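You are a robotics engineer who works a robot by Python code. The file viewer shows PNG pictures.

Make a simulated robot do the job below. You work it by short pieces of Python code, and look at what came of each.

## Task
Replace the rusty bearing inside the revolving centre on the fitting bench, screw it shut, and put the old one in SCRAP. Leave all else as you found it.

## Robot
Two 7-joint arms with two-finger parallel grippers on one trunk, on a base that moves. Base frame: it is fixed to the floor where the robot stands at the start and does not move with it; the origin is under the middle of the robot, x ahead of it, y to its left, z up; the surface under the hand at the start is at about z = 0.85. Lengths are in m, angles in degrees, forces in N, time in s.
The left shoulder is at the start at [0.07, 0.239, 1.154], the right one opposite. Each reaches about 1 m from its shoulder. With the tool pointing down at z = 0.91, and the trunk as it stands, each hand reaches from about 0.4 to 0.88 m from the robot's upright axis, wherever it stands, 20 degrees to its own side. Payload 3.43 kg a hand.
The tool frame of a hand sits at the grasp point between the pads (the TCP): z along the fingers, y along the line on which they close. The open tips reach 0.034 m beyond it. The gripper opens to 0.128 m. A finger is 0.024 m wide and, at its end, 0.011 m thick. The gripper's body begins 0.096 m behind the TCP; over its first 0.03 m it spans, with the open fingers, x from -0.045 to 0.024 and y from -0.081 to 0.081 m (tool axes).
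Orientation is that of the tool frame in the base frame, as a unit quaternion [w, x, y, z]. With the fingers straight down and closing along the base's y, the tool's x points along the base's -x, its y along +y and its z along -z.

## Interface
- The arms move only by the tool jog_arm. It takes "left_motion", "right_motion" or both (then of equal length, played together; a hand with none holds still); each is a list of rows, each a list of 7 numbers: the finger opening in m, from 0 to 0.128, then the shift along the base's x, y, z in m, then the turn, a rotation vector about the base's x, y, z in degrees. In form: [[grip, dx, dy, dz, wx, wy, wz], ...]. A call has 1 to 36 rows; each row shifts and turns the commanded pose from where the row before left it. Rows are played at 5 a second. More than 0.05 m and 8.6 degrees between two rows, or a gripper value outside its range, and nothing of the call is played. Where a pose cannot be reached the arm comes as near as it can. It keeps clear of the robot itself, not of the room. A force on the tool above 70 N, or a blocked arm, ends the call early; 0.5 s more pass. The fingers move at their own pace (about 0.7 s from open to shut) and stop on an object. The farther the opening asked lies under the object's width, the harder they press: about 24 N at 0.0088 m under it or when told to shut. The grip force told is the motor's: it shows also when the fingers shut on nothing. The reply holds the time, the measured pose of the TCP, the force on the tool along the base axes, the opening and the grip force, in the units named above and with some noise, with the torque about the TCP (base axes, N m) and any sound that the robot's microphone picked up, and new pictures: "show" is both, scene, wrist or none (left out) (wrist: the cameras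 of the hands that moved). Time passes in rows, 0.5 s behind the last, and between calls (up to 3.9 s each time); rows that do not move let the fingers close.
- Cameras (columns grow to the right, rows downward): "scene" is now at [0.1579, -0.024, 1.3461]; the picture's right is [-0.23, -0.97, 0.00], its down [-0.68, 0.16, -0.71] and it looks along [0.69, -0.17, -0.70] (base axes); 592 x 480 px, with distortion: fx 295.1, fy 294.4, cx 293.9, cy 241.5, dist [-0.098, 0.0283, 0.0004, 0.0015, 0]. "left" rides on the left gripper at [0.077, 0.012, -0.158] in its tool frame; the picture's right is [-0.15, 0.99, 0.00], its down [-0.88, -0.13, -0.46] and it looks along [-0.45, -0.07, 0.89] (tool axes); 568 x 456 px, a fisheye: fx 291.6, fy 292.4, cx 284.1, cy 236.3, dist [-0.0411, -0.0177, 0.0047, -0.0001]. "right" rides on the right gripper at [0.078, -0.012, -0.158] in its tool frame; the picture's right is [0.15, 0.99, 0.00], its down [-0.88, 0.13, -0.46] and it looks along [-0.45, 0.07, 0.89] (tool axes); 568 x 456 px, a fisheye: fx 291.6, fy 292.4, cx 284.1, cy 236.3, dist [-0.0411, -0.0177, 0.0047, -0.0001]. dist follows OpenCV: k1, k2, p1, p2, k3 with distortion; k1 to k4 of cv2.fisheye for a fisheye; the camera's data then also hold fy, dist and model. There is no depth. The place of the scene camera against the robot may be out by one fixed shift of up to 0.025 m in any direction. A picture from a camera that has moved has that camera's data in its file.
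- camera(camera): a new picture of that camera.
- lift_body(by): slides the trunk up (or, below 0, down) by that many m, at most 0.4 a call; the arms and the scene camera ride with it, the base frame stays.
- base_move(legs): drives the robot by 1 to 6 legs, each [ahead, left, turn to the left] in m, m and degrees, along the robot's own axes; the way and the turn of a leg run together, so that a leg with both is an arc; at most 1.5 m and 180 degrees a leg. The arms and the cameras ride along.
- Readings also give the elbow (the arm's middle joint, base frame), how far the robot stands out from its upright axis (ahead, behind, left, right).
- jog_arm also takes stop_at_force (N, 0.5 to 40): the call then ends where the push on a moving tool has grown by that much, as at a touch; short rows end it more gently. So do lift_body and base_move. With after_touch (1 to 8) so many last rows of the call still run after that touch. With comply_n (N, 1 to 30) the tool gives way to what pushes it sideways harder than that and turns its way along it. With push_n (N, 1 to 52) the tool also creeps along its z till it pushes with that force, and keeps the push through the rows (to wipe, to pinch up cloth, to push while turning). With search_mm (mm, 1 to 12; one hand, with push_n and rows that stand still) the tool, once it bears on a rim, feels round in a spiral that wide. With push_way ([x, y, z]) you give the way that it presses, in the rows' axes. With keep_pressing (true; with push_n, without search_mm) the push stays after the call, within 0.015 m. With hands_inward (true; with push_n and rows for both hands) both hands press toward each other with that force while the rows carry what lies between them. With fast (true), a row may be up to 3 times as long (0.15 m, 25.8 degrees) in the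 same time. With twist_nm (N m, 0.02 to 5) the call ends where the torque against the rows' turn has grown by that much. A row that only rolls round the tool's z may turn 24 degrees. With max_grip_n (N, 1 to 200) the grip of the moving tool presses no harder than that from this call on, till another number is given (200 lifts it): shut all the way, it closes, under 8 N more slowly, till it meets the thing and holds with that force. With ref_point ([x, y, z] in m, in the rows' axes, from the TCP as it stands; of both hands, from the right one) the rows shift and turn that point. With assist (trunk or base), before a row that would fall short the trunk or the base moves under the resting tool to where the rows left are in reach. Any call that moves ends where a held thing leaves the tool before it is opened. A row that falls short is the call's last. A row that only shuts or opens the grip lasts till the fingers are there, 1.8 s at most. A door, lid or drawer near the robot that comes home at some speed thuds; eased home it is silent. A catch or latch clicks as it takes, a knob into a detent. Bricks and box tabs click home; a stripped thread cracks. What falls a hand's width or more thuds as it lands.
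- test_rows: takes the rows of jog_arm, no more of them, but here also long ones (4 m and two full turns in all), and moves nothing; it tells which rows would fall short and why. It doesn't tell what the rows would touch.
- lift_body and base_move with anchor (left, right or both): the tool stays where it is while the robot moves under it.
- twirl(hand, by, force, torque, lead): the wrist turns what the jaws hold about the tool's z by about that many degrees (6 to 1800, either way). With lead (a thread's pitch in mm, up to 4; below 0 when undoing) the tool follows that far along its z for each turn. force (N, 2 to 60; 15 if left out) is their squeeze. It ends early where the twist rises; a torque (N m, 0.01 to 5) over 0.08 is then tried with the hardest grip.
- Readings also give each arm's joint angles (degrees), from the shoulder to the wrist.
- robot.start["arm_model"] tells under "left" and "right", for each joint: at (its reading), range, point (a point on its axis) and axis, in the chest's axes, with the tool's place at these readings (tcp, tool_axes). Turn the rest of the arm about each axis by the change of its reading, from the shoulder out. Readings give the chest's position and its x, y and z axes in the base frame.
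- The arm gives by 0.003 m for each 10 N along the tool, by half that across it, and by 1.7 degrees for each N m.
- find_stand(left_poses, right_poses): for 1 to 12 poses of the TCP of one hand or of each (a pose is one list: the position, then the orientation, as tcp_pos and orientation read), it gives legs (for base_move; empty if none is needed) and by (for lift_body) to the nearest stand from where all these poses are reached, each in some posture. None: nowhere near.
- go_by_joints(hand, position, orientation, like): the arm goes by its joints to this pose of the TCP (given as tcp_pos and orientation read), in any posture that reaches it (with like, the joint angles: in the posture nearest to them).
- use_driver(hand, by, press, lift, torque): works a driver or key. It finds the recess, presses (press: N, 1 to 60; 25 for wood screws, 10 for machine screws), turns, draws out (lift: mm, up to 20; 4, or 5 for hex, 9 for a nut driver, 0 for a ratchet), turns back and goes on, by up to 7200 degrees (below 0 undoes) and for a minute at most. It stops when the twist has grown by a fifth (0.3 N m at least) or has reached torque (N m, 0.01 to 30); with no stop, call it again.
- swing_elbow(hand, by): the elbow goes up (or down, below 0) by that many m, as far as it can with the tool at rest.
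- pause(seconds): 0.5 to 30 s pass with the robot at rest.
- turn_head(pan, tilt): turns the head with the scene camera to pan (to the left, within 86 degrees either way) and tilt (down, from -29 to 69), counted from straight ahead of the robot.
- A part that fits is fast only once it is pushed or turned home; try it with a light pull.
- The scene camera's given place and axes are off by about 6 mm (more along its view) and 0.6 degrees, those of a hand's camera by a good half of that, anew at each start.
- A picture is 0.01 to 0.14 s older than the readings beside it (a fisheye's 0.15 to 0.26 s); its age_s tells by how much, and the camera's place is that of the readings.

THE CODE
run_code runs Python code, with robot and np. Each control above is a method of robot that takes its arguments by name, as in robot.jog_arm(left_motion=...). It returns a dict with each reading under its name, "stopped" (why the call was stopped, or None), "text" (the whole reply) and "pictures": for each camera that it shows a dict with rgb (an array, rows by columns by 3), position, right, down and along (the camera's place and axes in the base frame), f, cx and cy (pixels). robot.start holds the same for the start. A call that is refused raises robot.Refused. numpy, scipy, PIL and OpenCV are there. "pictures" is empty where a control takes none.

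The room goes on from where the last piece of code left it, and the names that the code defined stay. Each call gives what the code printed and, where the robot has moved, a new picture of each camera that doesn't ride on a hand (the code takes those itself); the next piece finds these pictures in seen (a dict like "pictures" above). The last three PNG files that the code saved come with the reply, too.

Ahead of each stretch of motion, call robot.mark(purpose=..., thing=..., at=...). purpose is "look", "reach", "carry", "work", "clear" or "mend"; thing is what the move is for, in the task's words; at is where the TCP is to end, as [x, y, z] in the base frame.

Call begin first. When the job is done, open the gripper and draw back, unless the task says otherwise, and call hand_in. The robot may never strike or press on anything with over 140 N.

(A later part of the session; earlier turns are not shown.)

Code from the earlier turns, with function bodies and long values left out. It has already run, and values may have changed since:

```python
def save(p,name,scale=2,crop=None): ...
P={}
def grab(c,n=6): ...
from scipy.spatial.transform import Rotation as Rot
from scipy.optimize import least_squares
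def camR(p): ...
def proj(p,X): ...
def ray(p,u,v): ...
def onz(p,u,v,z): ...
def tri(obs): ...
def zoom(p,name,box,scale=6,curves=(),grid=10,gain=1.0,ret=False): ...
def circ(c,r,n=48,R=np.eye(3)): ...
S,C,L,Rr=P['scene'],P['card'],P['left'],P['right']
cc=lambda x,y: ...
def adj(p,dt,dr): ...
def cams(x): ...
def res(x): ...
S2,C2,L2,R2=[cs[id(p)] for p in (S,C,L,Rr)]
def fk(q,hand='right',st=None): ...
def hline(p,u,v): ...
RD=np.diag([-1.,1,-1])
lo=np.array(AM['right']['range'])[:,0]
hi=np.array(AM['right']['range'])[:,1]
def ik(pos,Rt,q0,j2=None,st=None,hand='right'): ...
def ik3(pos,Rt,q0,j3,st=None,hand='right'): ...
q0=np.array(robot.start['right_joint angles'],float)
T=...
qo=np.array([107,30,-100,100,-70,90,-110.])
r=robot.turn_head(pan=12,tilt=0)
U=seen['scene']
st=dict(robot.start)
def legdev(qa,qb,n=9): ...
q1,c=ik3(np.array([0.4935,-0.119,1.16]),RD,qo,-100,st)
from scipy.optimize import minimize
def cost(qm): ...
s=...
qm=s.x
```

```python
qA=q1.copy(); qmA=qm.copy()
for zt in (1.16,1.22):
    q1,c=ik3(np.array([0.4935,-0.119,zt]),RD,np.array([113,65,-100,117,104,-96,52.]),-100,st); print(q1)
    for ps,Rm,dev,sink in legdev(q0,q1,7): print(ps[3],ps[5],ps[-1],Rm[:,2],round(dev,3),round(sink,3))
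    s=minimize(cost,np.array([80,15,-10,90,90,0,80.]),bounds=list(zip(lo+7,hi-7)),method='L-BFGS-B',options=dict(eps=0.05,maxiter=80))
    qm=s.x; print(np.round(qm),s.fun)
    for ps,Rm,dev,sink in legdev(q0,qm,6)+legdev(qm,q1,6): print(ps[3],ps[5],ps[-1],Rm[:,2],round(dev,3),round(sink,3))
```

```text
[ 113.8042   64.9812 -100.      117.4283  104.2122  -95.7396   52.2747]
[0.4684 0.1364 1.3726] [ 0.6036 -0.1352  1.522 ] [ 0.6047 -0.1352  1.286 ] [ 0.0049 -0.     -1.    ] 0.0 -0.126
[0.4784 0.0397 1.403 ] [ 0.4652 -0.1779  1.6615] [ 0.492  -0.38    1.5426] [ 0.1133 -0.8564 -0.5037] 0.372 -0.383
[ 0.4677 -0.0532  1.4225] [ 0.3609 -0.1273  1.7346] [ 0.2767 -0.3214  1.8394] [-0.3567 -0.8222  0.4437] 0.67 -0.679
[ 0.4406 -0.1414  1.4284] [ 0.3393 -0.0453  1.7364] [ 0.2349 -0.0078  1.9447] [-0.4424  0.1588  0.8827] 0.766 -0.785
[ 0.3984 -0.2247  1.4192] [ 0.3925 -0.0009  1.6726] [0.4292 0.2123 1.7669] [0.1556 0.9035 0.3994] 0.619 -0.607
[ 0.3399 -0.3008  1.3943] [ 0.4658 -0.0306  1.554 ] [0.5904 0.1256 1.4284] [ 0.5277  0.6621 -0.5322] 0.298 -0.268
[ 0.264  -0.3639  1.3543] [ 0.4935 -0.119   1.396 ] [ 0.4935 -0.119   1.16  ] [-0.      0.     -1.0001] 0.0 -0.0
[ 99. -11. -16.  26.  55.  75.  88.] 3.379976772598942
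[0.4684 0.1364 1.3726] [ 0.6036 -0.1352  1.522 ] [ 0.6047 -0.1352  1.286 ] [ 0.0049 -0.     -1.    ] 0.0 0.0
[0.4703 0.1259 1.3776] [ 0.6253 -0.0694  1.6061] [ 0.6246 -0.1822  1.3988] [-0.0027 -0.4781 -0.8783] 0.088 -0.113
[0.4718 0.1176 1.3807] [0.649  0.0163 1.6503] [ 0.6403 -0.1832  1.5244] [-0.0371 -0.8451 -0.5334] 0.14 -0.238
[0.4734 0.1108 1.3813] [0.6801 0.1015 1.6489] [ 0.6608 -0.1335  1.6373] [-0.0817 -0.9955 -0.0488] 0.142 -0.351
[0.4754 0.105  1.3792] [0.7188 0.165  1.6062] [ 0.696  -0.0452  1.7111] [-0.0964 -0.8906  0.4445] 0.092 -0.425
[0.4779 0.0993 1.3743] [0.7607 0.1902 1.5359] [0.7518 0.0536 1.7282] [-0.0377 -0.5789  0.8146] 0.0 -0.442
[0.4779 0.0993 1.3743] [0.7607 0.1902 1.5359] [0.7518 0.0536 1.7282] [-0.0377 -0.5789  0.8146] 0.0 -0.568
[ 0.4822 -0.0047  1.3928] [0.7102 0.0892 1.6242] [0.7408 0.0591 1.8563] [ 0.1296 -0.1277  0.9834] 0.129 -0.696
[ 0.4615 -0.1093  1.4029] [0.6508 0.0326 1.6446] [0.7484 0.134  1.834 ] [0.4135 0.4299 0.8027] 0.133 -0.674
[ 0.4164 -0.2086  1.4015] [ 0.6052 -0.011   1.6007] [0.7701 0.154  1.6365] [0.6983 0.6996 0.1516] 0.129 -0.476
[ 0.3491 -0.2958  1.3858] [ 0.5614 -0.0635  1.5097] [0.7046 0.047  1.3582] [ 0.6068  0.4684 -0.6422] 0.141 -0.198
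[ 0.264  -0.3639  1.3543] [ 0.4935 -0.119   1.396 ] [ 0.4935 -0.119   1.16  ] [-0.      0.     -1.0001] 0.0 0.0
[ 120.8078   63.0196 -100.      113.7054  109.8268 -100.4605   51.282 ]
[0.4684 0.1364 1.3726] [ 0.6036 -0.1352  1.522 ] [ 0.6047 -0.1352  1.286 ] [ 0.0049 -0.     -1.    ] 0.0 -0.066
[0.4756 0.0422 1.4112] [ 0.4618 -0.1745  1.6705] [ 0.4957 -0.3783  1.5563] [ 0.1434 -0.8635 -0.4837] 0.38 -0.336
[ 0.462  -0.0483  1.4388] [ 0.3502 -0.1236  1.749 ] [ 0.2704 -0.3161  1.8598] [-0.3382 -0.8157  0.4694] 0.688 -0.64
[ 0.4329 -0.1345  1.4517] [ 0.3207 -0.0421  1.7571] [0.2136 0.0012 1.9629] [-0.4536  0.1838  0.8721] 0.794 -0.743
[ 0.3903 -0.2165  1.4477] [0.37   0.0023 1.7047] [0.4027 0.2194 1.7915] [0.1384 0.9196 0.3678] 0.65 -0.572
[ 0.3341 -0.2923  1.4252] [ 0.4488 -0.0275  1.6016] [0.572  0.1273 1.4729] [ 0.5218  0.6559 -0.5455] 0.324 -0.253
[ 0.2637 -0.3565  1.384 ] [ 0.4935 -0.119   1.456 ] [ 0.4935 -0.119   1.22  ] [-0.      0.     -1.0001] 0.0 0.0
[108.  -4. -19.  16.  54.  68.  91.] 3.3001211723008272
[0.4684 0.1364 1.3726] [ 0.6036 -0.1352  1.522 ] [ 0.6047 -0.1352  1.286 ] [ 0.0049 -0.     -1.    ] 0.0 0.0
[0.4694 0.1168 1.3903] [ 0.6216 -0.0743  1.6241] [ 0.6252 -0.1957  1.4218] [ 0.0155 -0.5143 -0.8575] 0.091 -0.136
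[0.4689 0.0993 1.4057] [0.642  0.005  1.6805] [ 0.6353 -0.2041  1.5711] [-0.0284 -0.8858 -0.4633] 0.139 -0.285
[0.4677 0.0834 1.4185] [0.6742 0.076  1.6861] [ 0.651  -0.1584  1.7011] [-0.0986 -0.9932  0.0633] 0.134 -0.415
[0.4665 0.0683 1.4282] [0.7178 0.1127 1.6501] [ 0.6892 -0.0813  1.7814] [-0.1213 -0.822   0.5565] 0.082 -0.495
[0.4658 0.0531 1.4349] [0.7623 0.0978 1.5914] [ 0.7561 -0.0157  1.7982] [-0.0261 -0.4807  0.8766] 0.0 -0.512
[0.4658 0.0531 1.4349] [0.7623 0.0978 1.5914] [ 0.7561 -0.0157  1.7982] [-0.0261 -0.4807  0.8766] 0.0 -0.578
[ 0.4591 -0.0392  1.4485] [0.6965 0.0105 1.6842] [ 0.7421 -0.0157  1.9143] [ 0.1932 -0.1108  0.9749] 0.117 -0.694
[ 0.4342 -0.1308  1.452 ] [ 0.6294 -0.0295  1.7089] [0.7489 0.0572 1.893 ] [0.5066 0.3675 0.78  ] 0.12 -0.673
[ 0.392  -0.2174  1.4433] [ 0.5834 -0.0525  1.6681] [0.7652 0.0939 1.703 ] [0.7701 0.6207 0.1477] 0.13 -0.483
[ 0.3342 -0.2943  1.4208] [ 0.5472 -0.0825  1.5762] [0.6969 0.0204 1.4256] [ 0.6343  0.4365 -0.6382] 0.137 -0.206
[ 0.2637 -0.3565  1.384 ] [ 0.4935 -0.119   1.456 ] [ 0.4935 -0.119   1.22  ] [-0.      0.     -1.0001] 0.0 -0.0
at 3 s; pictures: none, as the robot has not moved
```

```python
def Ry(yaw): return Rot.from_euler('z',yaw,degrees=True).as_matrix()@RD
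T.update(lay=[0.6,-0.18,0.886],hous=[0.5,0.03,0.94])
for k,pos in T.items():
    for j3 in (-70,-100):
        q,c=ik3(np.array(pos),RD,qA,j3,st); print(k,np.round(q),round(c,1),fk(q,st=st)[0][3])
q1,c=ik3(np.array([0.4935,-0.119,1.16]),Ry(30),qA,-100,st)
def cost(qm):
    o=legdev(q0,qm,7)+legdev(qm,q1,7); c=0
    for i,(ps,Rm,dev,sink) in enumerate(o):
        if i: c+=np.linalg.norm(ps[-1]-o[i-1][0][-1])+np.linalg.norm(ps[5]-o[i-1][0][5])+0.1*Rot.from_matrix(Rm@o[i-1][1].T).magnitude()
        c+=400*(max(0,dev-0.14)**2+max(0,sink-0.02)**2+max(0,1.30-ps[3][2])**2+max(0,ps[-1][0]-0.74)**2+max(0,ps[5][0]-0.74)**2+max(0,-0.27-ps[-1][1])**2+max(0,0.40-ps[-1][0])**2+max(0,ps[-1][1]-0.1)**2)
    return c
s=minimize(cost,np.array([90,30,-30,60,20,105,-20.]),bounds=list(zip(lo+10,hi-10)),method='L-BFGS-B',options=dict(eps=0.05,maxiter=80))
qm=s.x; print(np.round(qm),s.fun,q1)
for ps,Rm,dev,sink in legdev(q0,qm,6)+legdev(qm,q1,6): print(ps[3],ps[5],ps[-1],Rm[:,2],round(dev,3),round(sink,3))
```

```text
above [  86.   65.  -70.  119.  -84.  105. -125.] 0.0 [ 0.2792 -0.3642  1.2704]
above [ 109.   66. -100.  119.  -79.   93. -127.] 0.0 [ 0.2647 -0.3667  1.3375]
neck [  67.   65.  -70.  120.  -98.   94. -127.] 0.0 [ 0.2637 -0.3662  1.2057]
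neck [  91.   66. -100.  120.  -94.   82. -126.] 0.0 [ 0.2709 -0.3687  1.273 ]
low [  60.   64.  -70.  118. -105.   89. -129.] 0.0 [ 0.2592 -0.3624  1.1779]
low [  83.   65. -100.  118. -100.   77. -126.] 0.0 [ 0.2757 -0.365   1.2454]
new [  66.   34.  -70.   73. -110.   90. -145.] 0.0 [ 0.4149 -0.2027  1.1344]
new [  82.   35. -100.   73.  -92.   74. -141.] 0.0 [ 0.4341 -0.2088  1.2161]
tray [  74.   34.  -70.   31. -106.   84. -184.] 0.0 [ 0.4296 -0.2037  1.1805]
tray [  81.   35. -100.   31.  -81.   76. -184.] 0.0 [ 0.435  -0.2061  1.2122]
lay [  61.   57.  -70.   92. -106.   85. -148.] 0.0 [ 0.3003 -0.3322  1.1579]
lay [  81.   58. -100.   92.  -96.   72. -145.] 0.0 [ 0.3192 -0.3357  1.2277]
hous [  62.   46.  -70.  121. -107.   99. -110.] 0.0 [ 0.3584 -0.2739  1.133 ]
hous [  85.   47. -100.  121. -100.   80. -105.] 0.0 [ 0.3832 -0.2807  1.2401]
[108.  34. -59.  32.  38. 105. -44.] 2.8698367286792 [ 113.7924   64.9648 -100.      117.4187  -75.7915   95.7289 -157.7262]
[0.4684 0.1364 1.3726] [ 0.6036 -0.1352  1.522 ] [ 0.6047 -0.1352  1.286 ] [ 0.0049 -0.     -1.    ] 0.0 0.0
[0.478  0.0634 1.3966] [ 0.5741 -0.132   1.6554] [ 0.5486 -0.2452  1.4499] [-0.1081 -0.4797 -0.8708] 0.104 -0.164
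[ 0.4757 -0.0066  1.4133] [ 0.5738 -0.099   1.7235] [ 0.4712 -0.2729  1.6013] [-0.4349 -0.737  -0.5176] 0.146 -0.315
[ 0.4643 -0.0741  1.4211] [ 0.616  -0.0884  1.723 ] [ 0.4287 -0.2315  1.7103] [-0.7938 -0.6059 -0.0534] 0.133 -0.424
[ 0.4447 -0.1404  1.4192] [ 0.6739 -0.1431  1.6679] [ 0.4562 -0.1726  1.7541] [-0.9225 -0.1245  0.3656] 0.092 -0.468
[ 0.4156 -0.2061  1.4077] [ 0.6979 -0.2708  1.5822] [ 0.5422 -0.1624  1.7227] [-0.6593  0.4596  0.5952] 0.0 -0.437
[ 0.4156 -0.2061  1.4077] [ 0.6979 -0.2708  1.5822] [ 0.5422 -0.1624  1.7227] [-0.6593  0.4596  0.5952] 0.0 -0.563
[ 0.3917 -0.2431  1.4022] [ 0.6692 -0.2394  1.5954] [ 0.5368 -0.052   1.6508] [-0.5606  0.7941  0.2348] 0.105 -0.491
[ 0.3643 -0.2779  1.3941] [ 0.6393 -0.2029  1.5762] [0.5365 0.002  1.52  ] [-0.4346  0.8686 -0.2381] 0.149 -0.36
[ 0.3337 -0.3099  1.3835] [ 0.6038 -0.1686  1.53  ] [ 0.5312 -0.0072  1.374 ] [-0.307   0.6845 -0.6613] 0.13 -0.214
[ 0.3002 -0.3387  1.3702] [ 0.5568 -0.1405  1.4661] [ 0.5161 -0.0589  1.2484] [-0.1721  0.3461 -0.9223] 0.068 -0.088
[ 0.2641 -0.3638  1.3543] [ 0.4936 -0.1189  1.396 ] [ 0.4935 -0.119   1.16  ] [-0.      0.     -1.0001] 0.0 0.0
at 3 s; pictures: none, as the robot has not moved
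```

```python
YAW=-45
q1,c=ik3(np.array([0.4935,-0.119,1.15]),Ry(YAW),qA,-100,st)
def cost(qm):
    o=legdev(q0,qm,7)+legdev(qm,q1,7); c=0
    for i,(ps,Rm,dev,sink) in enumerate(o):
        if i: c+=np.linalg.norm(ps[-1]-o[i-1][0][-1])+np.linalg.norm(ps[5]-o[i-1][0][5])+0.1*Rot.from_matrix(Rm@o[i-1][1].T).magnitude()
        c+=400*(max(0,dev-0.145)**2+max(0,sink-0.02)**2+max(0,1.28-ps[3][2])**2+max(0,ps[-1][0]-0.74)**2+max(0,ps[5][0]-0.74)**2+max(0,-0.30-ps[-1][1])**2+max(0,0.34-ps[-1][0])**2+max(0,ps[-1][1]-0.1)**2)
    return c
s=minimize(cost,np.array([87,45,-38,71,34,104,-16.]),bounds=list(zip(lo+8,hi-8)),method='L-BFGS-B',options=dict(eps=0.05,maxiter=80))
qm=s.x; print(np.round(qm),s.fun,q1)
for ps,Rm,dev,sink in legdev(q0,qm,6)+legdev(qm,q1,6): print(ps[3],ps[5],ps[-1],Rm[:,2],round(dev,3),round(sink,3))
```

```text
[ 94.  43. -49.  50.  35. 107. -16.] 2.571252663737716 [ 112.5559   65.2179 -100.      117.8839  -76.7935   94.9421  -82.6021]
[0.4684 0.1364 1.3726] [ 0.6036 -0.1352  1.522 ] [ 0.6047 -0.1352  1.286 ] [ 0.0049 -0.     -1.    ] 0.0 0.0
[0.4853 0.0499 1.3751] [ 0.5715 -0.1656  1.6211] [ 0.5342 -0.2636  1.4097] [-0.1583 -0.4155 -0.8958] 0.11 -0.124
[ 0.4859 -0.0342  1.3703] [ 0.5684 -0.1605  1.6729] [ 0.4502 -0.3099  1.5336] [-0.5013 -0.6329 -0.5901] 0.153 -0.248
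[ 0.4718 -0.1144  1.3584] [ 0.6045 -0.1586  1.6663] [ 0.4061 -0.2812  1.6306] [-0.841  -0.5196 -0.151 ] 0.142 -0.345
[ 0.4433 -0.1904  1.3406] [ 0.6583 -0.1978  1.6015] [ 0.4333 -0.2221  1.6687] [-0.9532 -0.1028  0.2845] 0.1 -0.383
[ 0.3993 -0.261   1.3185] [ 0.687  -0.2951  1.493 ] [ 0.518  -0.1943  1.6234] [-0.7156  0.4273  0.5526] 0.0 -0.337
[ 0.3993 -0.261   1.3185] [ 0.687  -0.2951  1.493 ] [ 0.518  -0.1943  1.6234] [-0.7156  0.4273  0.5526] 0.0 -0.473
[ 0.3765 -0.284   1.3326] [ 0.6571 -0.2495  1.5182] [ 0.5069 -0.0737  1.5654] [-0.6362  0.7452  0.2   ] 0.11 -0.415
[ 0.3513 -0.3062  1.343 ] [ 0.6253 -0.2049  1.5134] [ 0.5035 -0.0121  1.4525] [-0.5156  0.817  -0.2582] 0.153 -0.302
[ 0.3239 -0.3272  1.3494] [ 0.5895 -0.1672  1.4843] [ 0.5022 -0.0145  1.3269] [-0.3691  0.6472 -0.6671] 0.131 -0.177
[ 0.2947 -0.3468  1.3516] [ 0.5466 -0.1387  1.4389] [ 0.4992 -0.0606  1.2213] [-0.2002  0.3311 -0.9221] 0.069 -0.071
[ 0.2643 -0.3647  1.3495] [ 0.4936 -0.1189  1.386 ] [ 0.4935 -0.119   1.15  ] [ 0.      0.     -1.0001] 0.0 0.0
at 3 s; pictures: none, as the robot has not moved
```

```python
def show(r,h='right'):
    q=r[h+'_orientation']; Rm=Rot.from_quat([q[1],q[2],q[3],q[0]]).as_matrix()
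    e=Rot.from_matrix(Rm@RD.T).as_euler('zyx',degrees=True)
    print('t',r['t'],'stop',r['stopped'],'| pos',r[h+'_tcp_pos'],'yaw,ry,rx',np.round(e,2),'F',r[h+'_contact_force'],'T',r[h+'_torque'],'w',r[h+'_width'],'g',r[h+'_grip_force'],'\n   q',r[h+'_joint angles'],'elb',r[h+'_elbow'])
    known=set(robot.start.keys())
    ex={k:v for k,v in r.items() if k not in known}
    if ex: print('   ',ex)
robot.mark(purpose="reach", thing="housing of the revolving centre", at=[0.4935,-0.119,0.988])
r=robot.lift_body(by=0.12); show(r)
r=robot.base_move(legs=[[0,0.25,0]]); show(r)
r=robot.turn_head(pan=-42,tilt=48); print(r['text'])
P['r1']=grab('right'); P['l1']=grab('left')
save(P['r1'],'a.png'); save(P['l1'],'b.png')
```

```text
t 5.2 stop None | pos [0.6107, -0.3841, 1.2815] yaw,ry,rx [ 0.    0.11 -0.  ] F [0.3, 1.3, -0.2] T [-0.01, -0.01, 0.01] w 0.128 g 0.1 
   q [102.0, -21.1, 69.2, 86.4, 79.5, 115.3, 110.3] elb [0.47, -0.1129, 1.3735]
t 7.4 stop None | pos [0.6116, -0.141, 1.2829] yaw,ry,rx [ 0.    0.11 -0.11] F [0.5, -0.7, -0.4] T [0.03, -0.03, -0.01] w 0.128 g 0.2 
   q [102.1, -21.1, 69.2, 86.3, 79.5, 115.3, 110.4] elb [0.4677, 0.131, 1.3732]
t: 9.1
left_tcp_pos: [0.7189, 0.4116, 1.2488]
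left_orientation: [-0.001, 0.001, 1.0, 0.0]
left_contact_force: [0.5, 0.1, -0.5]
left_torque: [-0.01, -0.03, -0.01]
left_width: 0.1278
left_grip_force: 0.1
left_joint angles: [107.0, 22.7, -87.2, 65.7, -79.3, 104.7, -135.2]
left_elbow: [0.4575, 0.6194, 1.3968]
right_tcp_pos: [0.6109, -0.1432, 1.283]
right_orientation: [-0.001, 0.0, 1.0, 0.0]
right_contact_force: [0.2, 0.6, -0.6]
right_torque: [0.01, -0.01, -0.03]
right_width: 0.128
right_grip_force: 0.1
right_joint angles: [102.0, -21.1, 69.2, 86.3, 79.5, 115.3, 110.4]
right_elbow: [0.4709, 0.1284, 1.374]
trunk travel left (down, up): [-0.755, 0.185]
robot x, y, heading: [0.0015, 0.2401, 0.1]
stands out: [0.774, 0.299, 0.451, 0.466]
chest position: [0.007, 0.2425, 1.2751]
chest axes: [[1.0, -0.0005, -0.005], [0.0005, 1.0, -0.0003], [0.005, 0.0003, 1.0]]
head pan, tilt: [-42.0, 48.1]
at 9 s; pictures: scene, a.png, b.png
```

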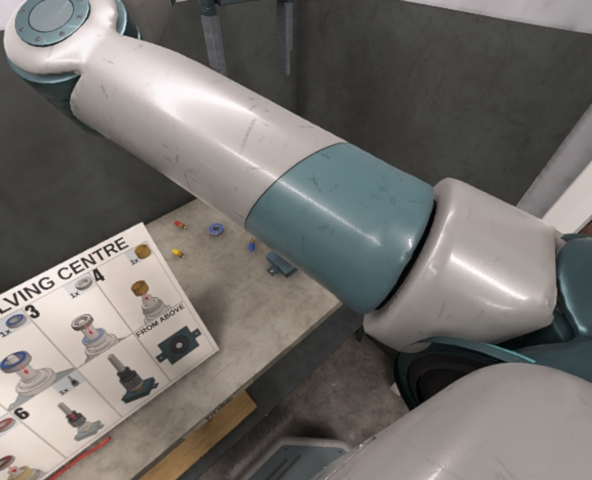

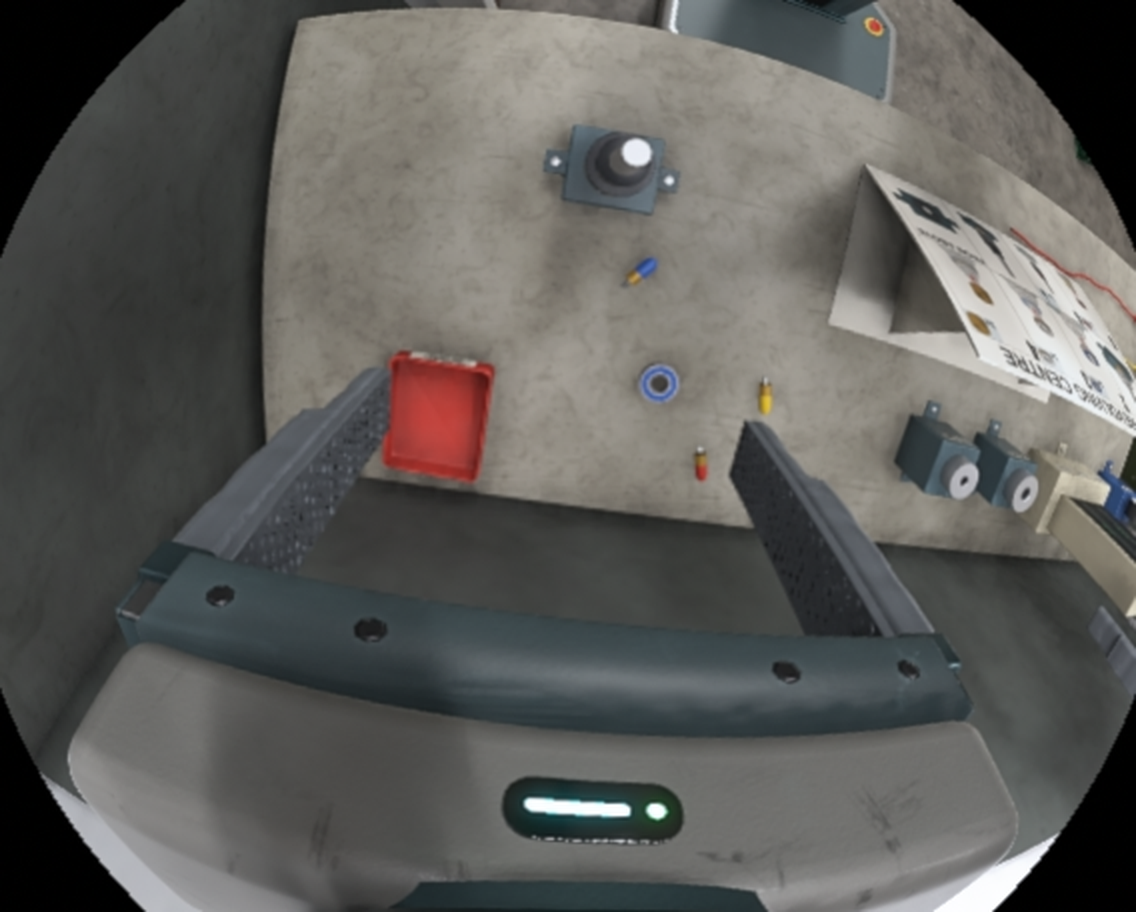

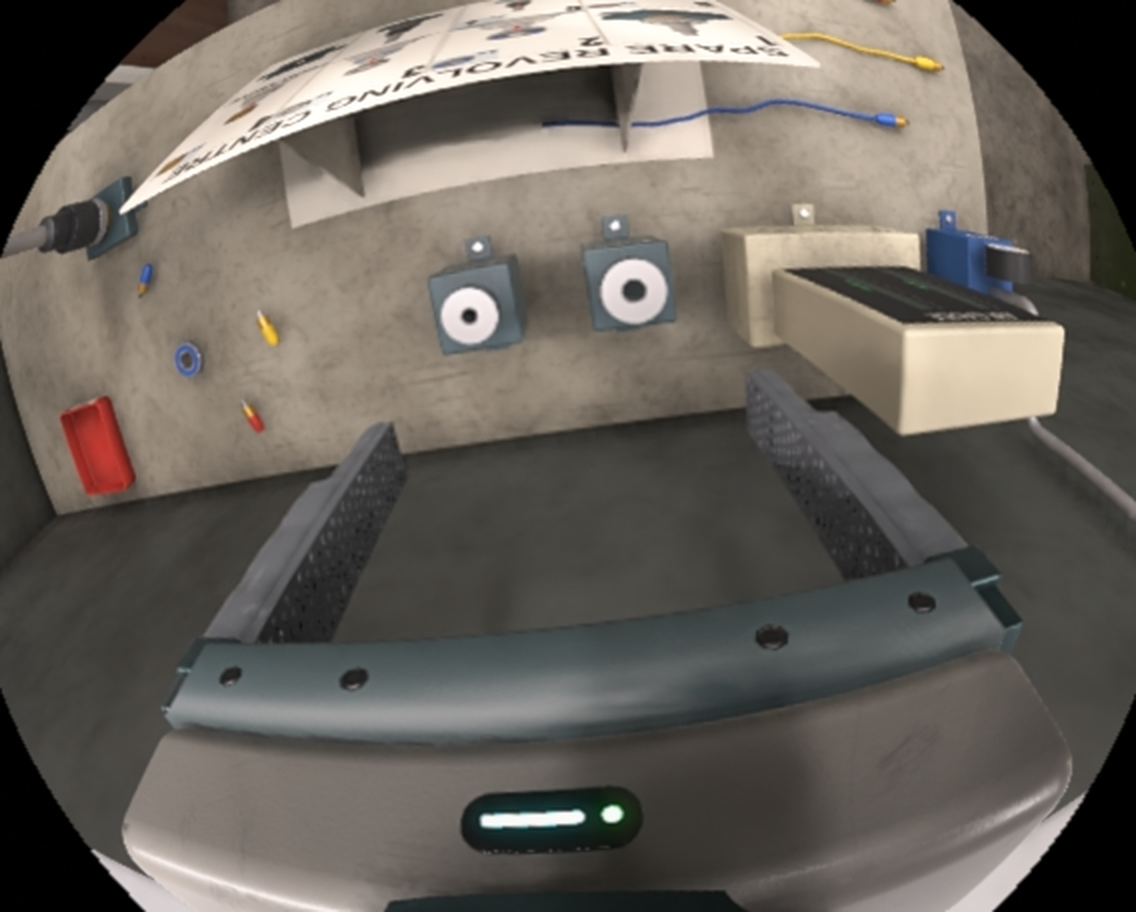

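```python
print(onz(P['r1'],317.7,75.8,1.0655),onz(P['r1'],277.3,80.7,0.8547),onz(P['r1'],334.3,90.3,0.8547),onz(P['r1'],329.5,191.5,0.859))
st=r
def quat(Rm):
    q=Rot.from_matrix(Rm).as_quat(); return [float(q[3]),*map(float,q[:3])]
ps,Rm=fk(qm,st=st)
q1,c=ik3(np.array([0.4935,-0.119,1.155]),Ry(YAW),qA,-100,st)
try:
    r=robot.go_by_joints(hand='right',position=list(map(float,ps[-1])),orientation=quat(Rm),like=list(map(float,qm))); show(r)
    if r['stopped'] is None:
        r=robot.go_by_joints(hand='right',position=[0.4935,-0.119,1.155],orientation=quat(Ry(YAW)),like=list(map(float,q1))); show(r)
except robot.Refused as e: print('refused',e)
print(r['text'])
P['r2']=grab('right'); save(P['r2'],'a.png')
```

```text
[ 0.4957 -0.1195  1.0655] [ 0.4969 -0.1753  0.8547] [ 0.4971 -0.062   0.8547] [ 0.7088 -0.0337  0.859 ]
t 14.3 stop None | pos [0.5192, -0.2034, 1.6253] yaw,ry,rx [-142.74   45.72  142.66] F [0.9, -0.1, -0.9] T [-0.01, 0.01, 0.0] w 0.128 g 0.0 
   q [92.7, 42.6, -45.6, 51.8, 33.1, 105.1, -15.3] elb [0.3989, -0.2727, 1.3138]
t 17.9 stop None | pos [0.4924, -0.1189, 1.1542] yaw,ry,rx [-45.03   0.    -0.  ] F [-0.3, 0.2, -0.4] T [0.0, -0.01, 0.02] w 0.128 g 0.2 
   q [114.8, 64.7, -101.2, 119.2, -75.5, 94.6, -81.0] elb [0.264, -0.3729, 1.3586]
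t: 17.9
left_tcp_pos: [0.7184, 0.4103, 1.2486]
left_orientation: [-0.001, 0.001, 1.0, 0.0]
left_contact_force: [0.8, 0.5, 0.1]
left_torque: [-0.04, 0.0, 0.0]
left_width: 0.1278
left_grip_force: 0.0
left_joint angles: [107.0, 22.6, -87.3, 65.4, -79.4, 104.8, -135.4]
left_elbow: [0.4575, 0.6169, 1.3975]
right_tcp_pos: [0.4924, -0.1189, 1.1542]
right_orientation: [0.0, 0.383, 0.924, 0.0]
right_contact_force: [-0.3, 0.2, -0.4]
right_torque: [0.0, -0.01, 0.02]
right_width: 0.128
right_grip_force: 0.2
right_joint angles: [114.8, 64.7, -101.2, 119.2, -75.5, 94.6, -81.0]
right_elbow: [0.264, -0.3729, 1.3586]
trunk travel left (down, up): [-0.755, 0.185]
robot x, y, heading: [0.0015, 0.2401, 0.1]
stands out: [0.774, 0.299, 0.449, 0.691]
chest position: [0.0052, 0.2411, 1.273]
chest axes: [[1.0, -0.0006, -0.0042], [0.0006, 1.0, 0.001], [0.0042, -0.001, 1.0]]
head pan, tilt: [-42.0, 48.1]
at 18 s; pictures: scene, a.png
```

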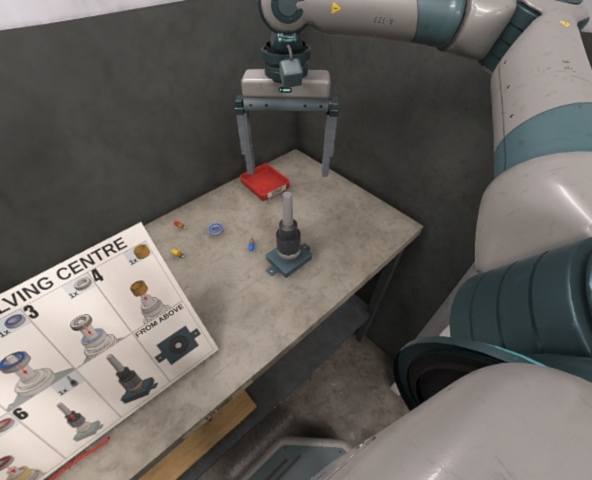

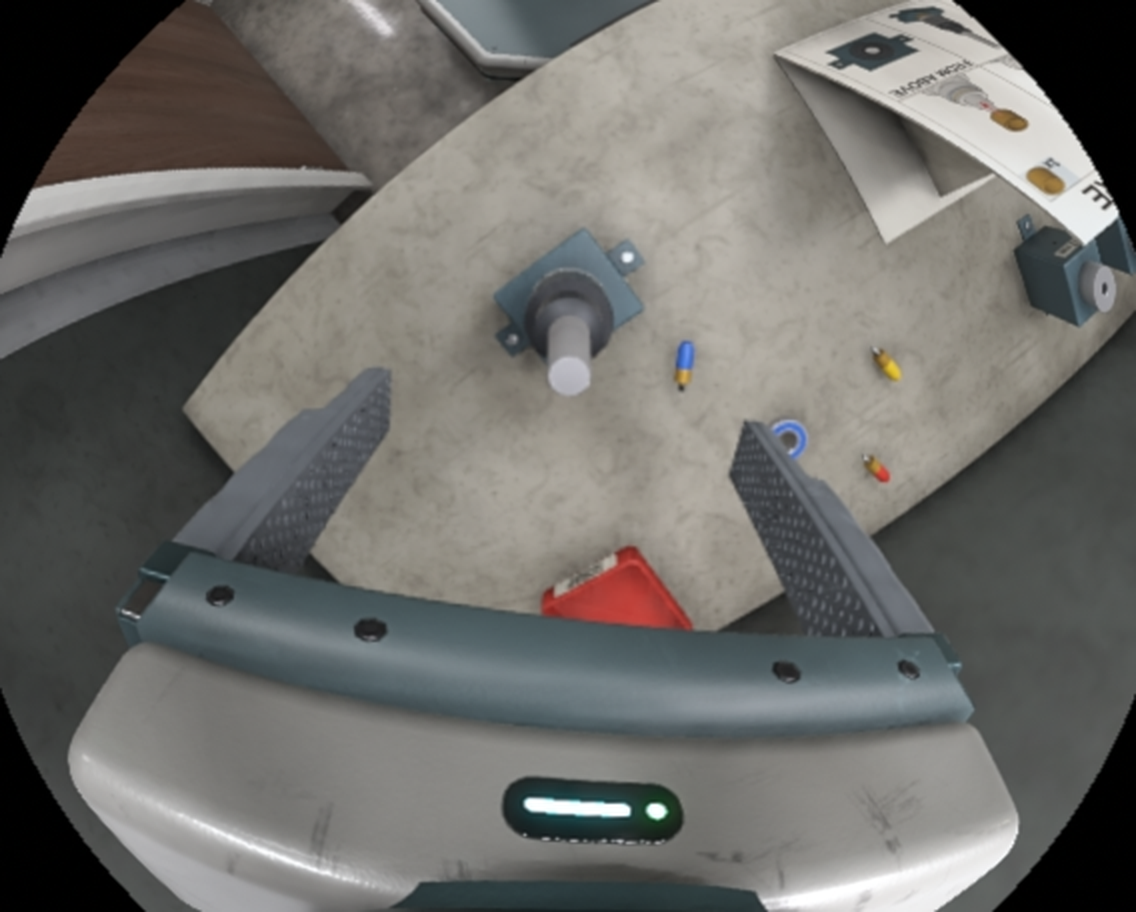

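```python
def toolR(r,h='right'):
    q=r[h+'_orientation']; return Rot.from_quat([q[1],q[2],q[3],q[0]]).as_matrix()
def grab(c,n=6):
    rs=[robot.camera(camera=c) for i in range(n)]
    ps=[q['pictures'][c] for q in rs]
    p=dict(ps[-1])
    p['rgb']=np.clip(np.mean([q['rgb'].astype(float) for q in ps],0)+0.5,0,255).astype(np.uint8)
    for k in ['position','right','down','along']:
        p[k]=np.mean([q[k] for q in ps],0)
    p['sd']=np.std([q['position'] for q in ps],0)
    return p
print(robot.camera(camera='right').keys())
p=P['r2']=grab('right'); print(p['sd'])
Rt=toolR(r); tp=np.array(r['right_tcp_pos'])
print('cam in tool',Rt.T@(p['position']-tp),Rt.T@camR(p))
print('cam in tool',RD.T@(Rr['position']-np.array([0.6124,-0.3857,1.1622])),RD.T@camR(Rr))
fc=[tp+Rt@np.array([sx*0.012,sy*0.064,z]) for sx in (-1,1) for sy in (-1,1) for z in np.linspace(0.034,-0.06,20)]
ax=np.array([0.4935,-0.119])
prof=[(1.0655,0.0095),(0.977,0.0198),(0.948,0.028),(0.9,0.028)]
zoom(p,'a.png',(235,105,335,205),10,[circ([*ax,z],rr) for z,rr in prof],gain=1.3)
zoom(p,'b.png',(130,170,220,260),10,[fc],gain=1.5)
zoom(p,'c.png',(345,195,435,285),10,[fc],gain=1.5)
```

```text
dict_keys(['stopped', 'text', 'taken', 'pictures'])
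[0. 0. 0.]
cam in tool [ 0.0773 -0.0121 -0.159 ] [[ 0.1468 -0.881  -0.4498]
 [ 0.9892  0.1302  0.0677]
 [-0.0011 -0.4549  0.8906]]
cam in tool [ 0.0782 -0.0111 -0.1598] [[ 0.1469 -0.8819 -0.4479]
 [ 0.9892  0.1318  0.0649]
 [ 0.0018 -0.4526  0.8917]]
at 18 s; pictures: a.png, b.png, c.png
```

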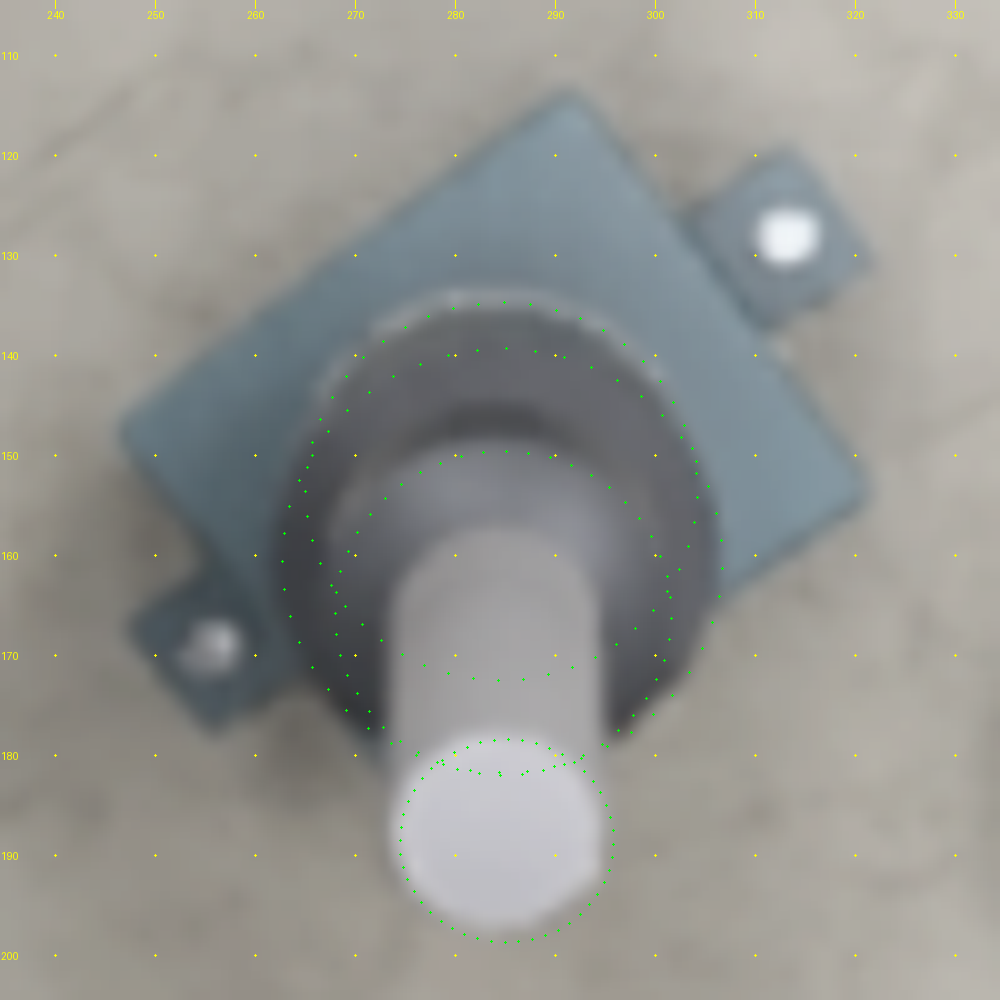

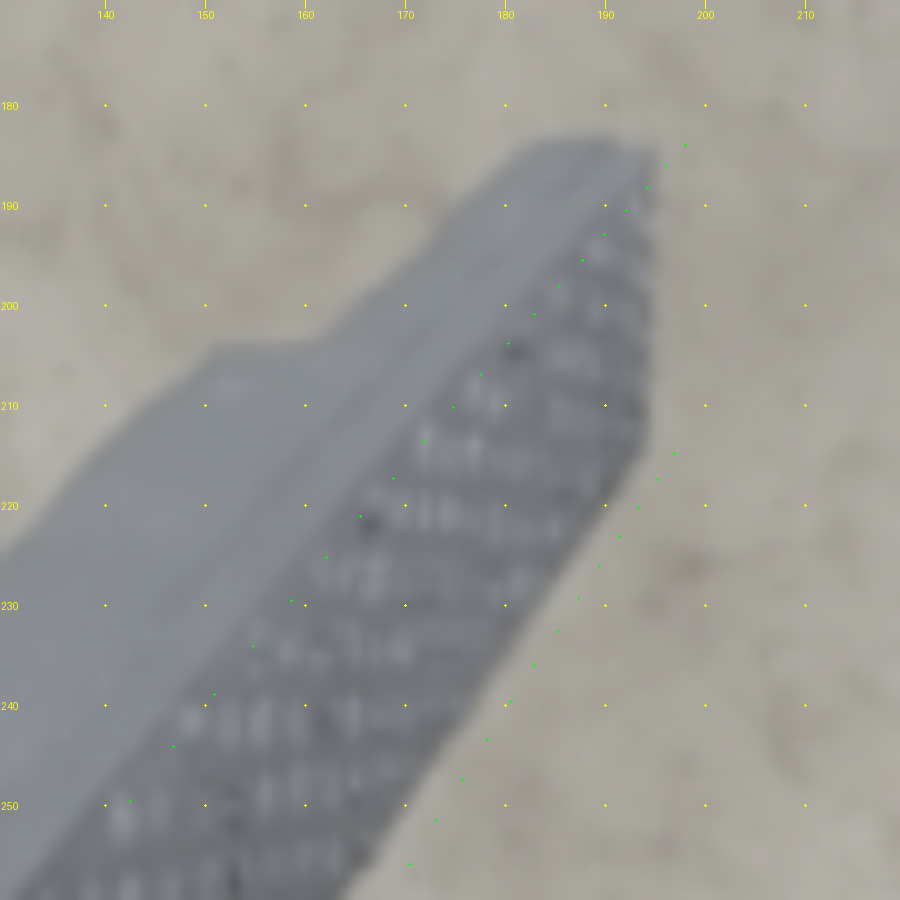

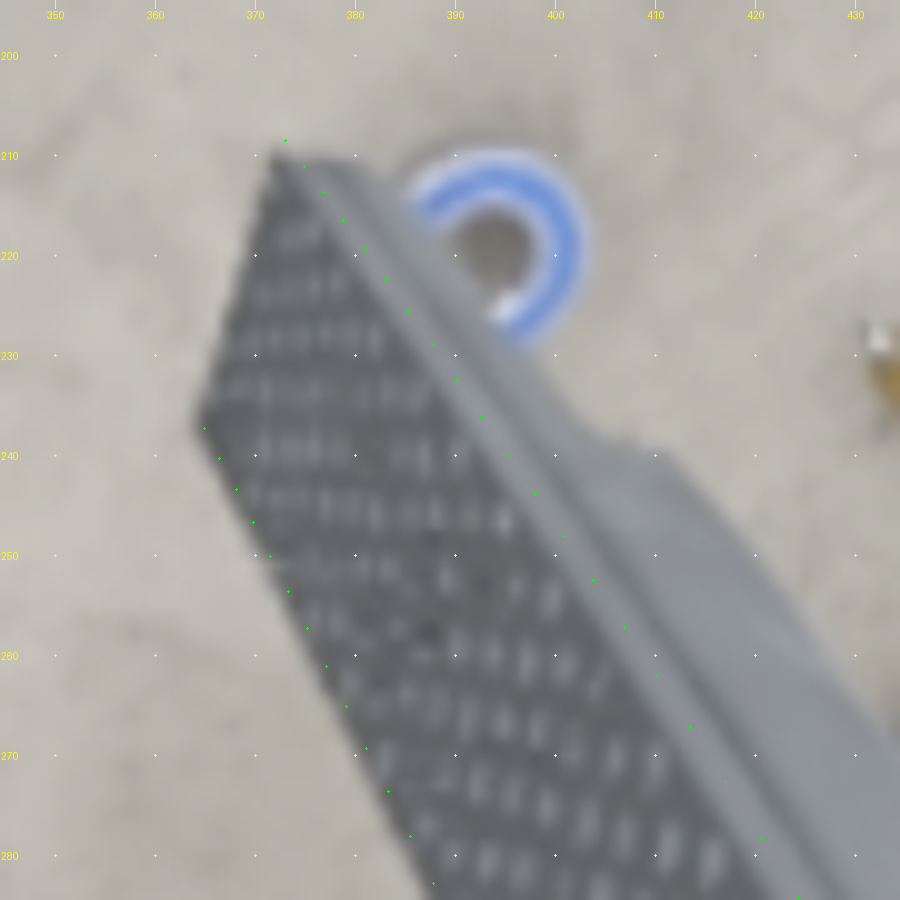

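```python
C0p=np.array([0.0775,-0.012,-0.159]); C0R=Rt.T@camR(p)
def mkcam(p,tp,Rt,cal):
    q=dict(p); Rc=Rt@Rot.from_rotvec(cal[3:6]).as_matrix()@C0R
    q['position']=np.array(tp)+Rt@(C0p+cal[:3]); q['right'],q['down'],q['along']=Rc.T
    return q
views=[(Rr,np.array([0.6124,-0.3857,1.1622]),Rot.from_quat([0,1,0,-0.001]).as_matrix()),
       (P['r1'],np.array([0.6109,-0.1432,1.283]),Rot.from_quat([0,1,0,-0.001]).as_matrix()),
       (P['r2'],tp,Rt)]
zoom(P['r1'],'a.png',(260,50,400,250),6)
zoom(P['r2'],'b.png',(320,100,460,250),7)
```

```text
at 18 s; pictures: a.png, b.png
```

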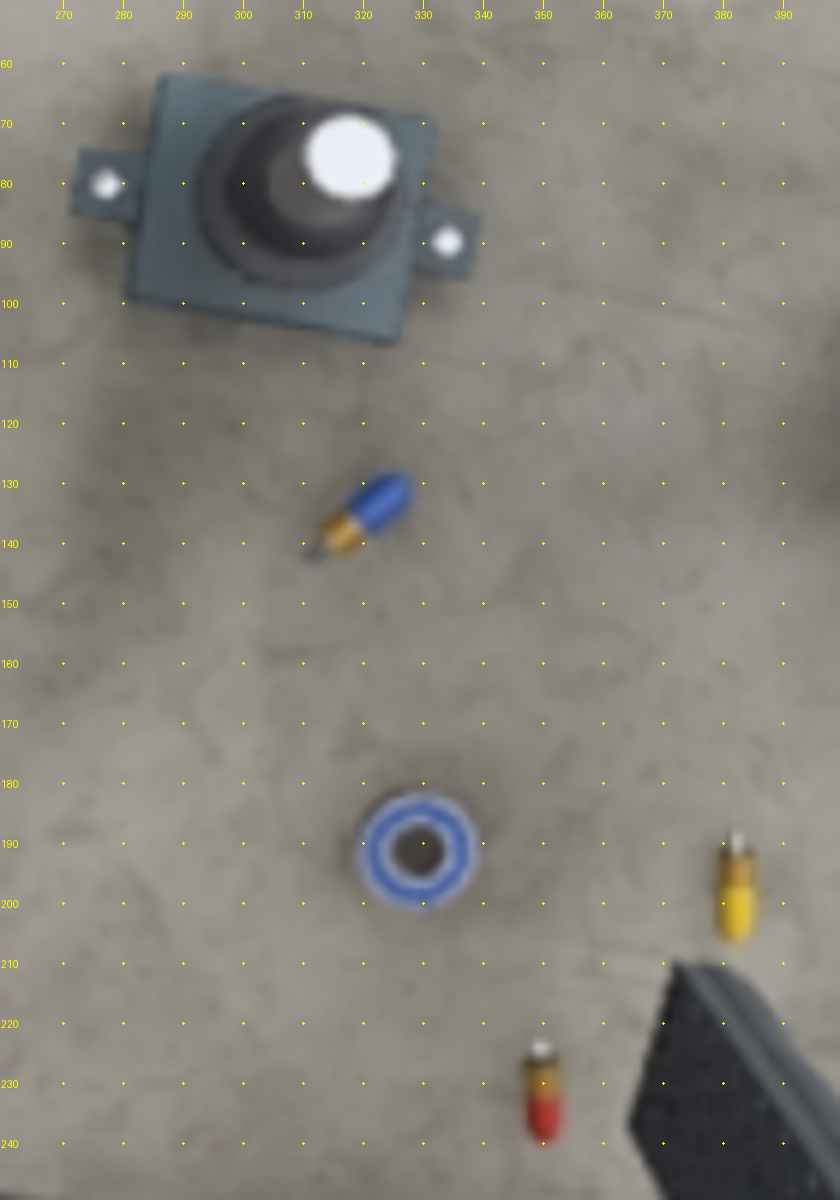

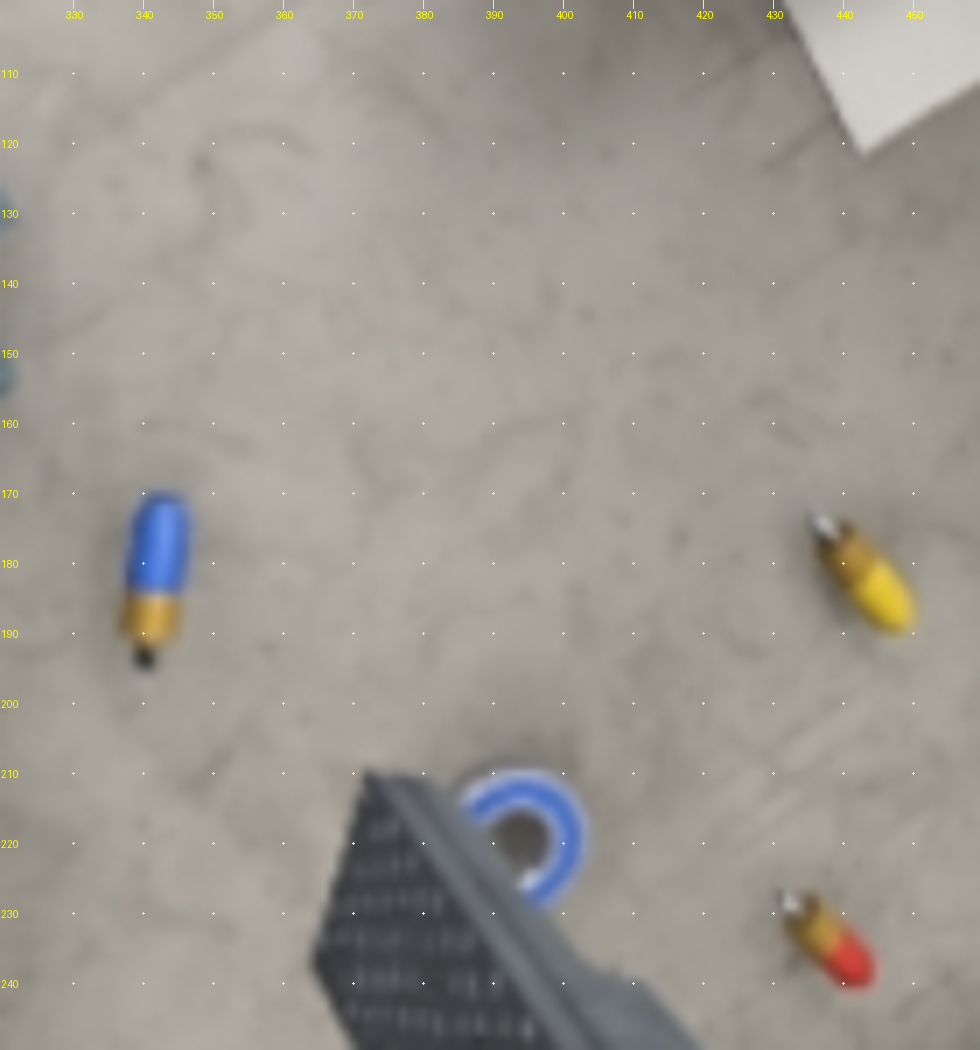

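```python
F={'top':{0:(522.8,139.4),1:(317.8,75.6),2:(284.2,187.5)},
'sL':{1:(334.1,89.8),2:(313.3,128.2)},
'sR':{0:(417.7,107),1:(277.3,80.2),2:(255.4,169.3)},
'brg':{0:(449.8,232.2),1:(329.2,191.3),2:(393.4,219.6)},
'btip':{0:(443.3,180.3),1:(311.6,141.4),2:(340.1,193.5)},
'ytip':{0:(489.8,229.3),1:(382.4,189.5),2:(437.2,174.4)},
'rtip':{1:(349.7,224.1),2:(432.3,228.3)},
'foot':{0:(515,201.8),2:(442.8,122.2)}}
fn=list(F)
fing=[((0.012,-0.064,0.034),(195.3,184.3)),((-0.012,-0.064,0.034),(194.2,214.7)),((0.012,0.064,0.034),(371.8,209.4)),((-0.012,0.064,0.034),(363.7,237.2))]
def res2(x):
    cal=x[:6]; out=[]
    cs=[mkcam(v[0],v[1]+x[6+6*i:9+6*i],Rot.from_rotvec(x[9+6*i:12+6*i]).as_matrix()@v[2],cal) for i,v in enumerate(views)]
    X=x[24:].reshape(-1,3)
    for i,k in enumerate(fn):
        for j,uv in F[k].items(): out+=list((proj(cs[j],X[i])[0]-uv)/0.3)
    ct=mkcam(p,np.zeros(3),np.eye(3),cal)
    for Xf,uv in fing: out+=list((proj(ct,Xf)[0]-uv)/0.5)
    out+=list(cal[:3]/0.003)+list(cal[3:]/0.006)
    for i,sg in enumerate((0.002,0.0006,0.0003)): out+=list(x[6+6*i:9+6*i]/sg)+list(x[9+6*i:12+6*i]/0.001)
    out+=list((X[0,:2]-(X[1,:2]+X[2,:2])/2)/0.0004)+[(X[1,2]-X[2,2])/0.0003]
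    return out
x0=np.concatenate([np.zeros(24)]+[tri([(views[j][0],*uv) for j,uv in F[k].items()])[0] for k in fn])
s=least_squares(res2,x0,x_scale=0.001); print(s.cost); print(s.x[:24].reshape(-1,6))
for k,X in zip(fn,s.x[24:].reshape(-1,3)): print(k,X)
CAL=s.x[:6].copy()
```

```text
10.221340583466917
[[-0.001   0.0016  0.0012  0.0018  0.0031 -0.0026]
 [-0.0018  0.0002 -0.0006  0.0001 -0.0005  0.0001]
 [-0.0001 -0.0005 -0.     -0.0007  0.0002  0.0002]
 [ 0.0001  0.0001  0.      0.0006  0.     -0.    ]]
top [ 0.4933 -0.1177  1.0643]
sL [ 0.4933 -0.0612  0.8549]
sR [ 0.4929 -0.1746  0.8549]
brg [ 0.7061 -0.0313  0.8568]
btip [ 0.6079 -0.0871  0.8556]
ytip [0.6812 0.0855 0.8543]
rtip [0.775  0.0313 0.8525]
foot [0.6031 0.1426 0.8537]
at 18 s; pictures: none, as the robot has not moved
```

```python
AX=np.array([0.4932,-0.1178])
cmd=np.array([0.4935,-0.119,1.155]); GR=0.128
def rows_path(wps,g,step=0.04,rot=(0,0,0),rad=0.03,hold=0,gspan=(0,1),rspan=(0,1),end_step=0.008,start_step=0.012,start=None,g0=None):
    """flowing rows through waypoints, corners rounded"""
    W=[np.array(cmd if start is None else start,float)]+[np.array(w,float) for w in wps]
    pts_=[W[0]]
    for i in range(1,len(W)-1):
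        a,b,c=W[i-1],W[i],W[i+1]
        rr=rad[i-1] if hasattr(rad,'__len__') else rad
        la,lc=np.linalg.norm(b-a),np.linalg.norm(c-b)
        p0=b+(a-b)/la*min(rr,la*(0.95 if i==1 else 0.5)); p2=b+(c-b)/lc*min(rr,lc*(0.95 if i==len(W)-2 else 0.5))
        pts_+=[(1-t)**2*p0+2*t*(1-t)*b+t*t*p2 for t in np.linspace(0,1,12)]
    pts_=np.array(pts_+[W[-1]])
    s=np.concatenate([[0],np.cumsum(np.linalg.norm(np.diff(pts_,axis=0),axis=1))]); Ln=s[-1]
    nmin=int(np.ceil(np.linalg.norm(rot)/8.3/(rspan[1]-rspan[0])))
    for n in range(max(1,nmin),200):
        k=np.arange(n); v=np.minimum(np.minimum(start_step*(k+1),end_step*(n-k)),step)
        if v.sum()>=Ln: break
    ss=np.concatenate([[0],np.cumsum(v)/v.sum()*Ln])
    Q=np.stack([np.interp(ss,s,pts_[:,j]) for j in range(3)],1)
    u=np.arange(n+1)/n
    ur=np.clip((u-rspan[0])/(rspan[1]-rspan[0]),0,1)
    g0=GR if g0 is None else g0
    rows=[]
    for i in range(n):
        gi=g if u[i+1]>gspan[0] else g0
        rows.append([float(gi),*map(float,Q[i+1]-Q[i]),*map(float,np.array(rot)*(ur[i+1]-ur[i]))])
    return rows+[[float(g),0,0,0,0,0,0]]*hold
def play(rows,quiet=False,**kw):
    global cmd,GR,r
    r=robot.jog_arm(right_motion=rows,**kw)
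    GR=rows[-1][0]
    if r['stopped'] is None and not any(k in kw for k in ('push_n','comply_n')): cmd=cmd+np.sum(np.array(rows)[:,1:4],0)
    else: cmd=np.array(r['right_tcp_pos'],float)
    if not quiet: show(r); print('   cmd',cmd)
    return r
def hand(n=6):
    p=grab('right',n); q=mkcam(p,r['right_tcp_pos'],toolR(r),CAL); q['tp']=np.array(r['right_tcp_pos']); q['Rt']=toolR(r); q['raw']=p['position']; return q
robot.mark(purpose="reach", thing="housing of the revolving centre", at=[*AX,0.988])
rows=rows_path([[*AX,0.988]],0.062,step=0.03,hold=2)
print(robot.test_rows(right_motion=rows)['text'])
play(rows)
p=P['r3']=hand(); print(toolR(r).T@(p['raw']-p['tp']))
save(p,'a.png')
prof=[(1.0643,0.0095),(0.984,0.0115),(0.977,0.0198),(0.948,0.0198),(0.946,0.028),(0.9,0.028)]
zoom(p,'b.png',(215,130,355,290),6,[circ([*AX,z],rr) for z,rr in prof],gain=1.5)
```

```text
every row is in reach
t 20.8 stop None | pos [0.4912, -0.1174, 0.9875] yaw,ry,rx [-44.92   0.17   0.19] F [-0.1, 0.5, 0.2] T [0.0, -0.01, -0.04] w 0.0616 g 0.1 
   q [98.6, 65.3, -108.6, 121.8, -92.6, 78.8, -78.9] elb [0.2779, -0.374, 1.2943]
    {'left_mean force': [0.04, -0.03, 0.07], 'right_mean force': [0.11, 0.16, -0.21], "right joints allow a turn about the tool's z of": [250.0, -90.0]}
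   cmd [ 0.4932 -0.1178  0.988 ]
[ 0.0766 -0.0121 -0.1595]
at 21 s; pictures: scene, a.png, b.png
```

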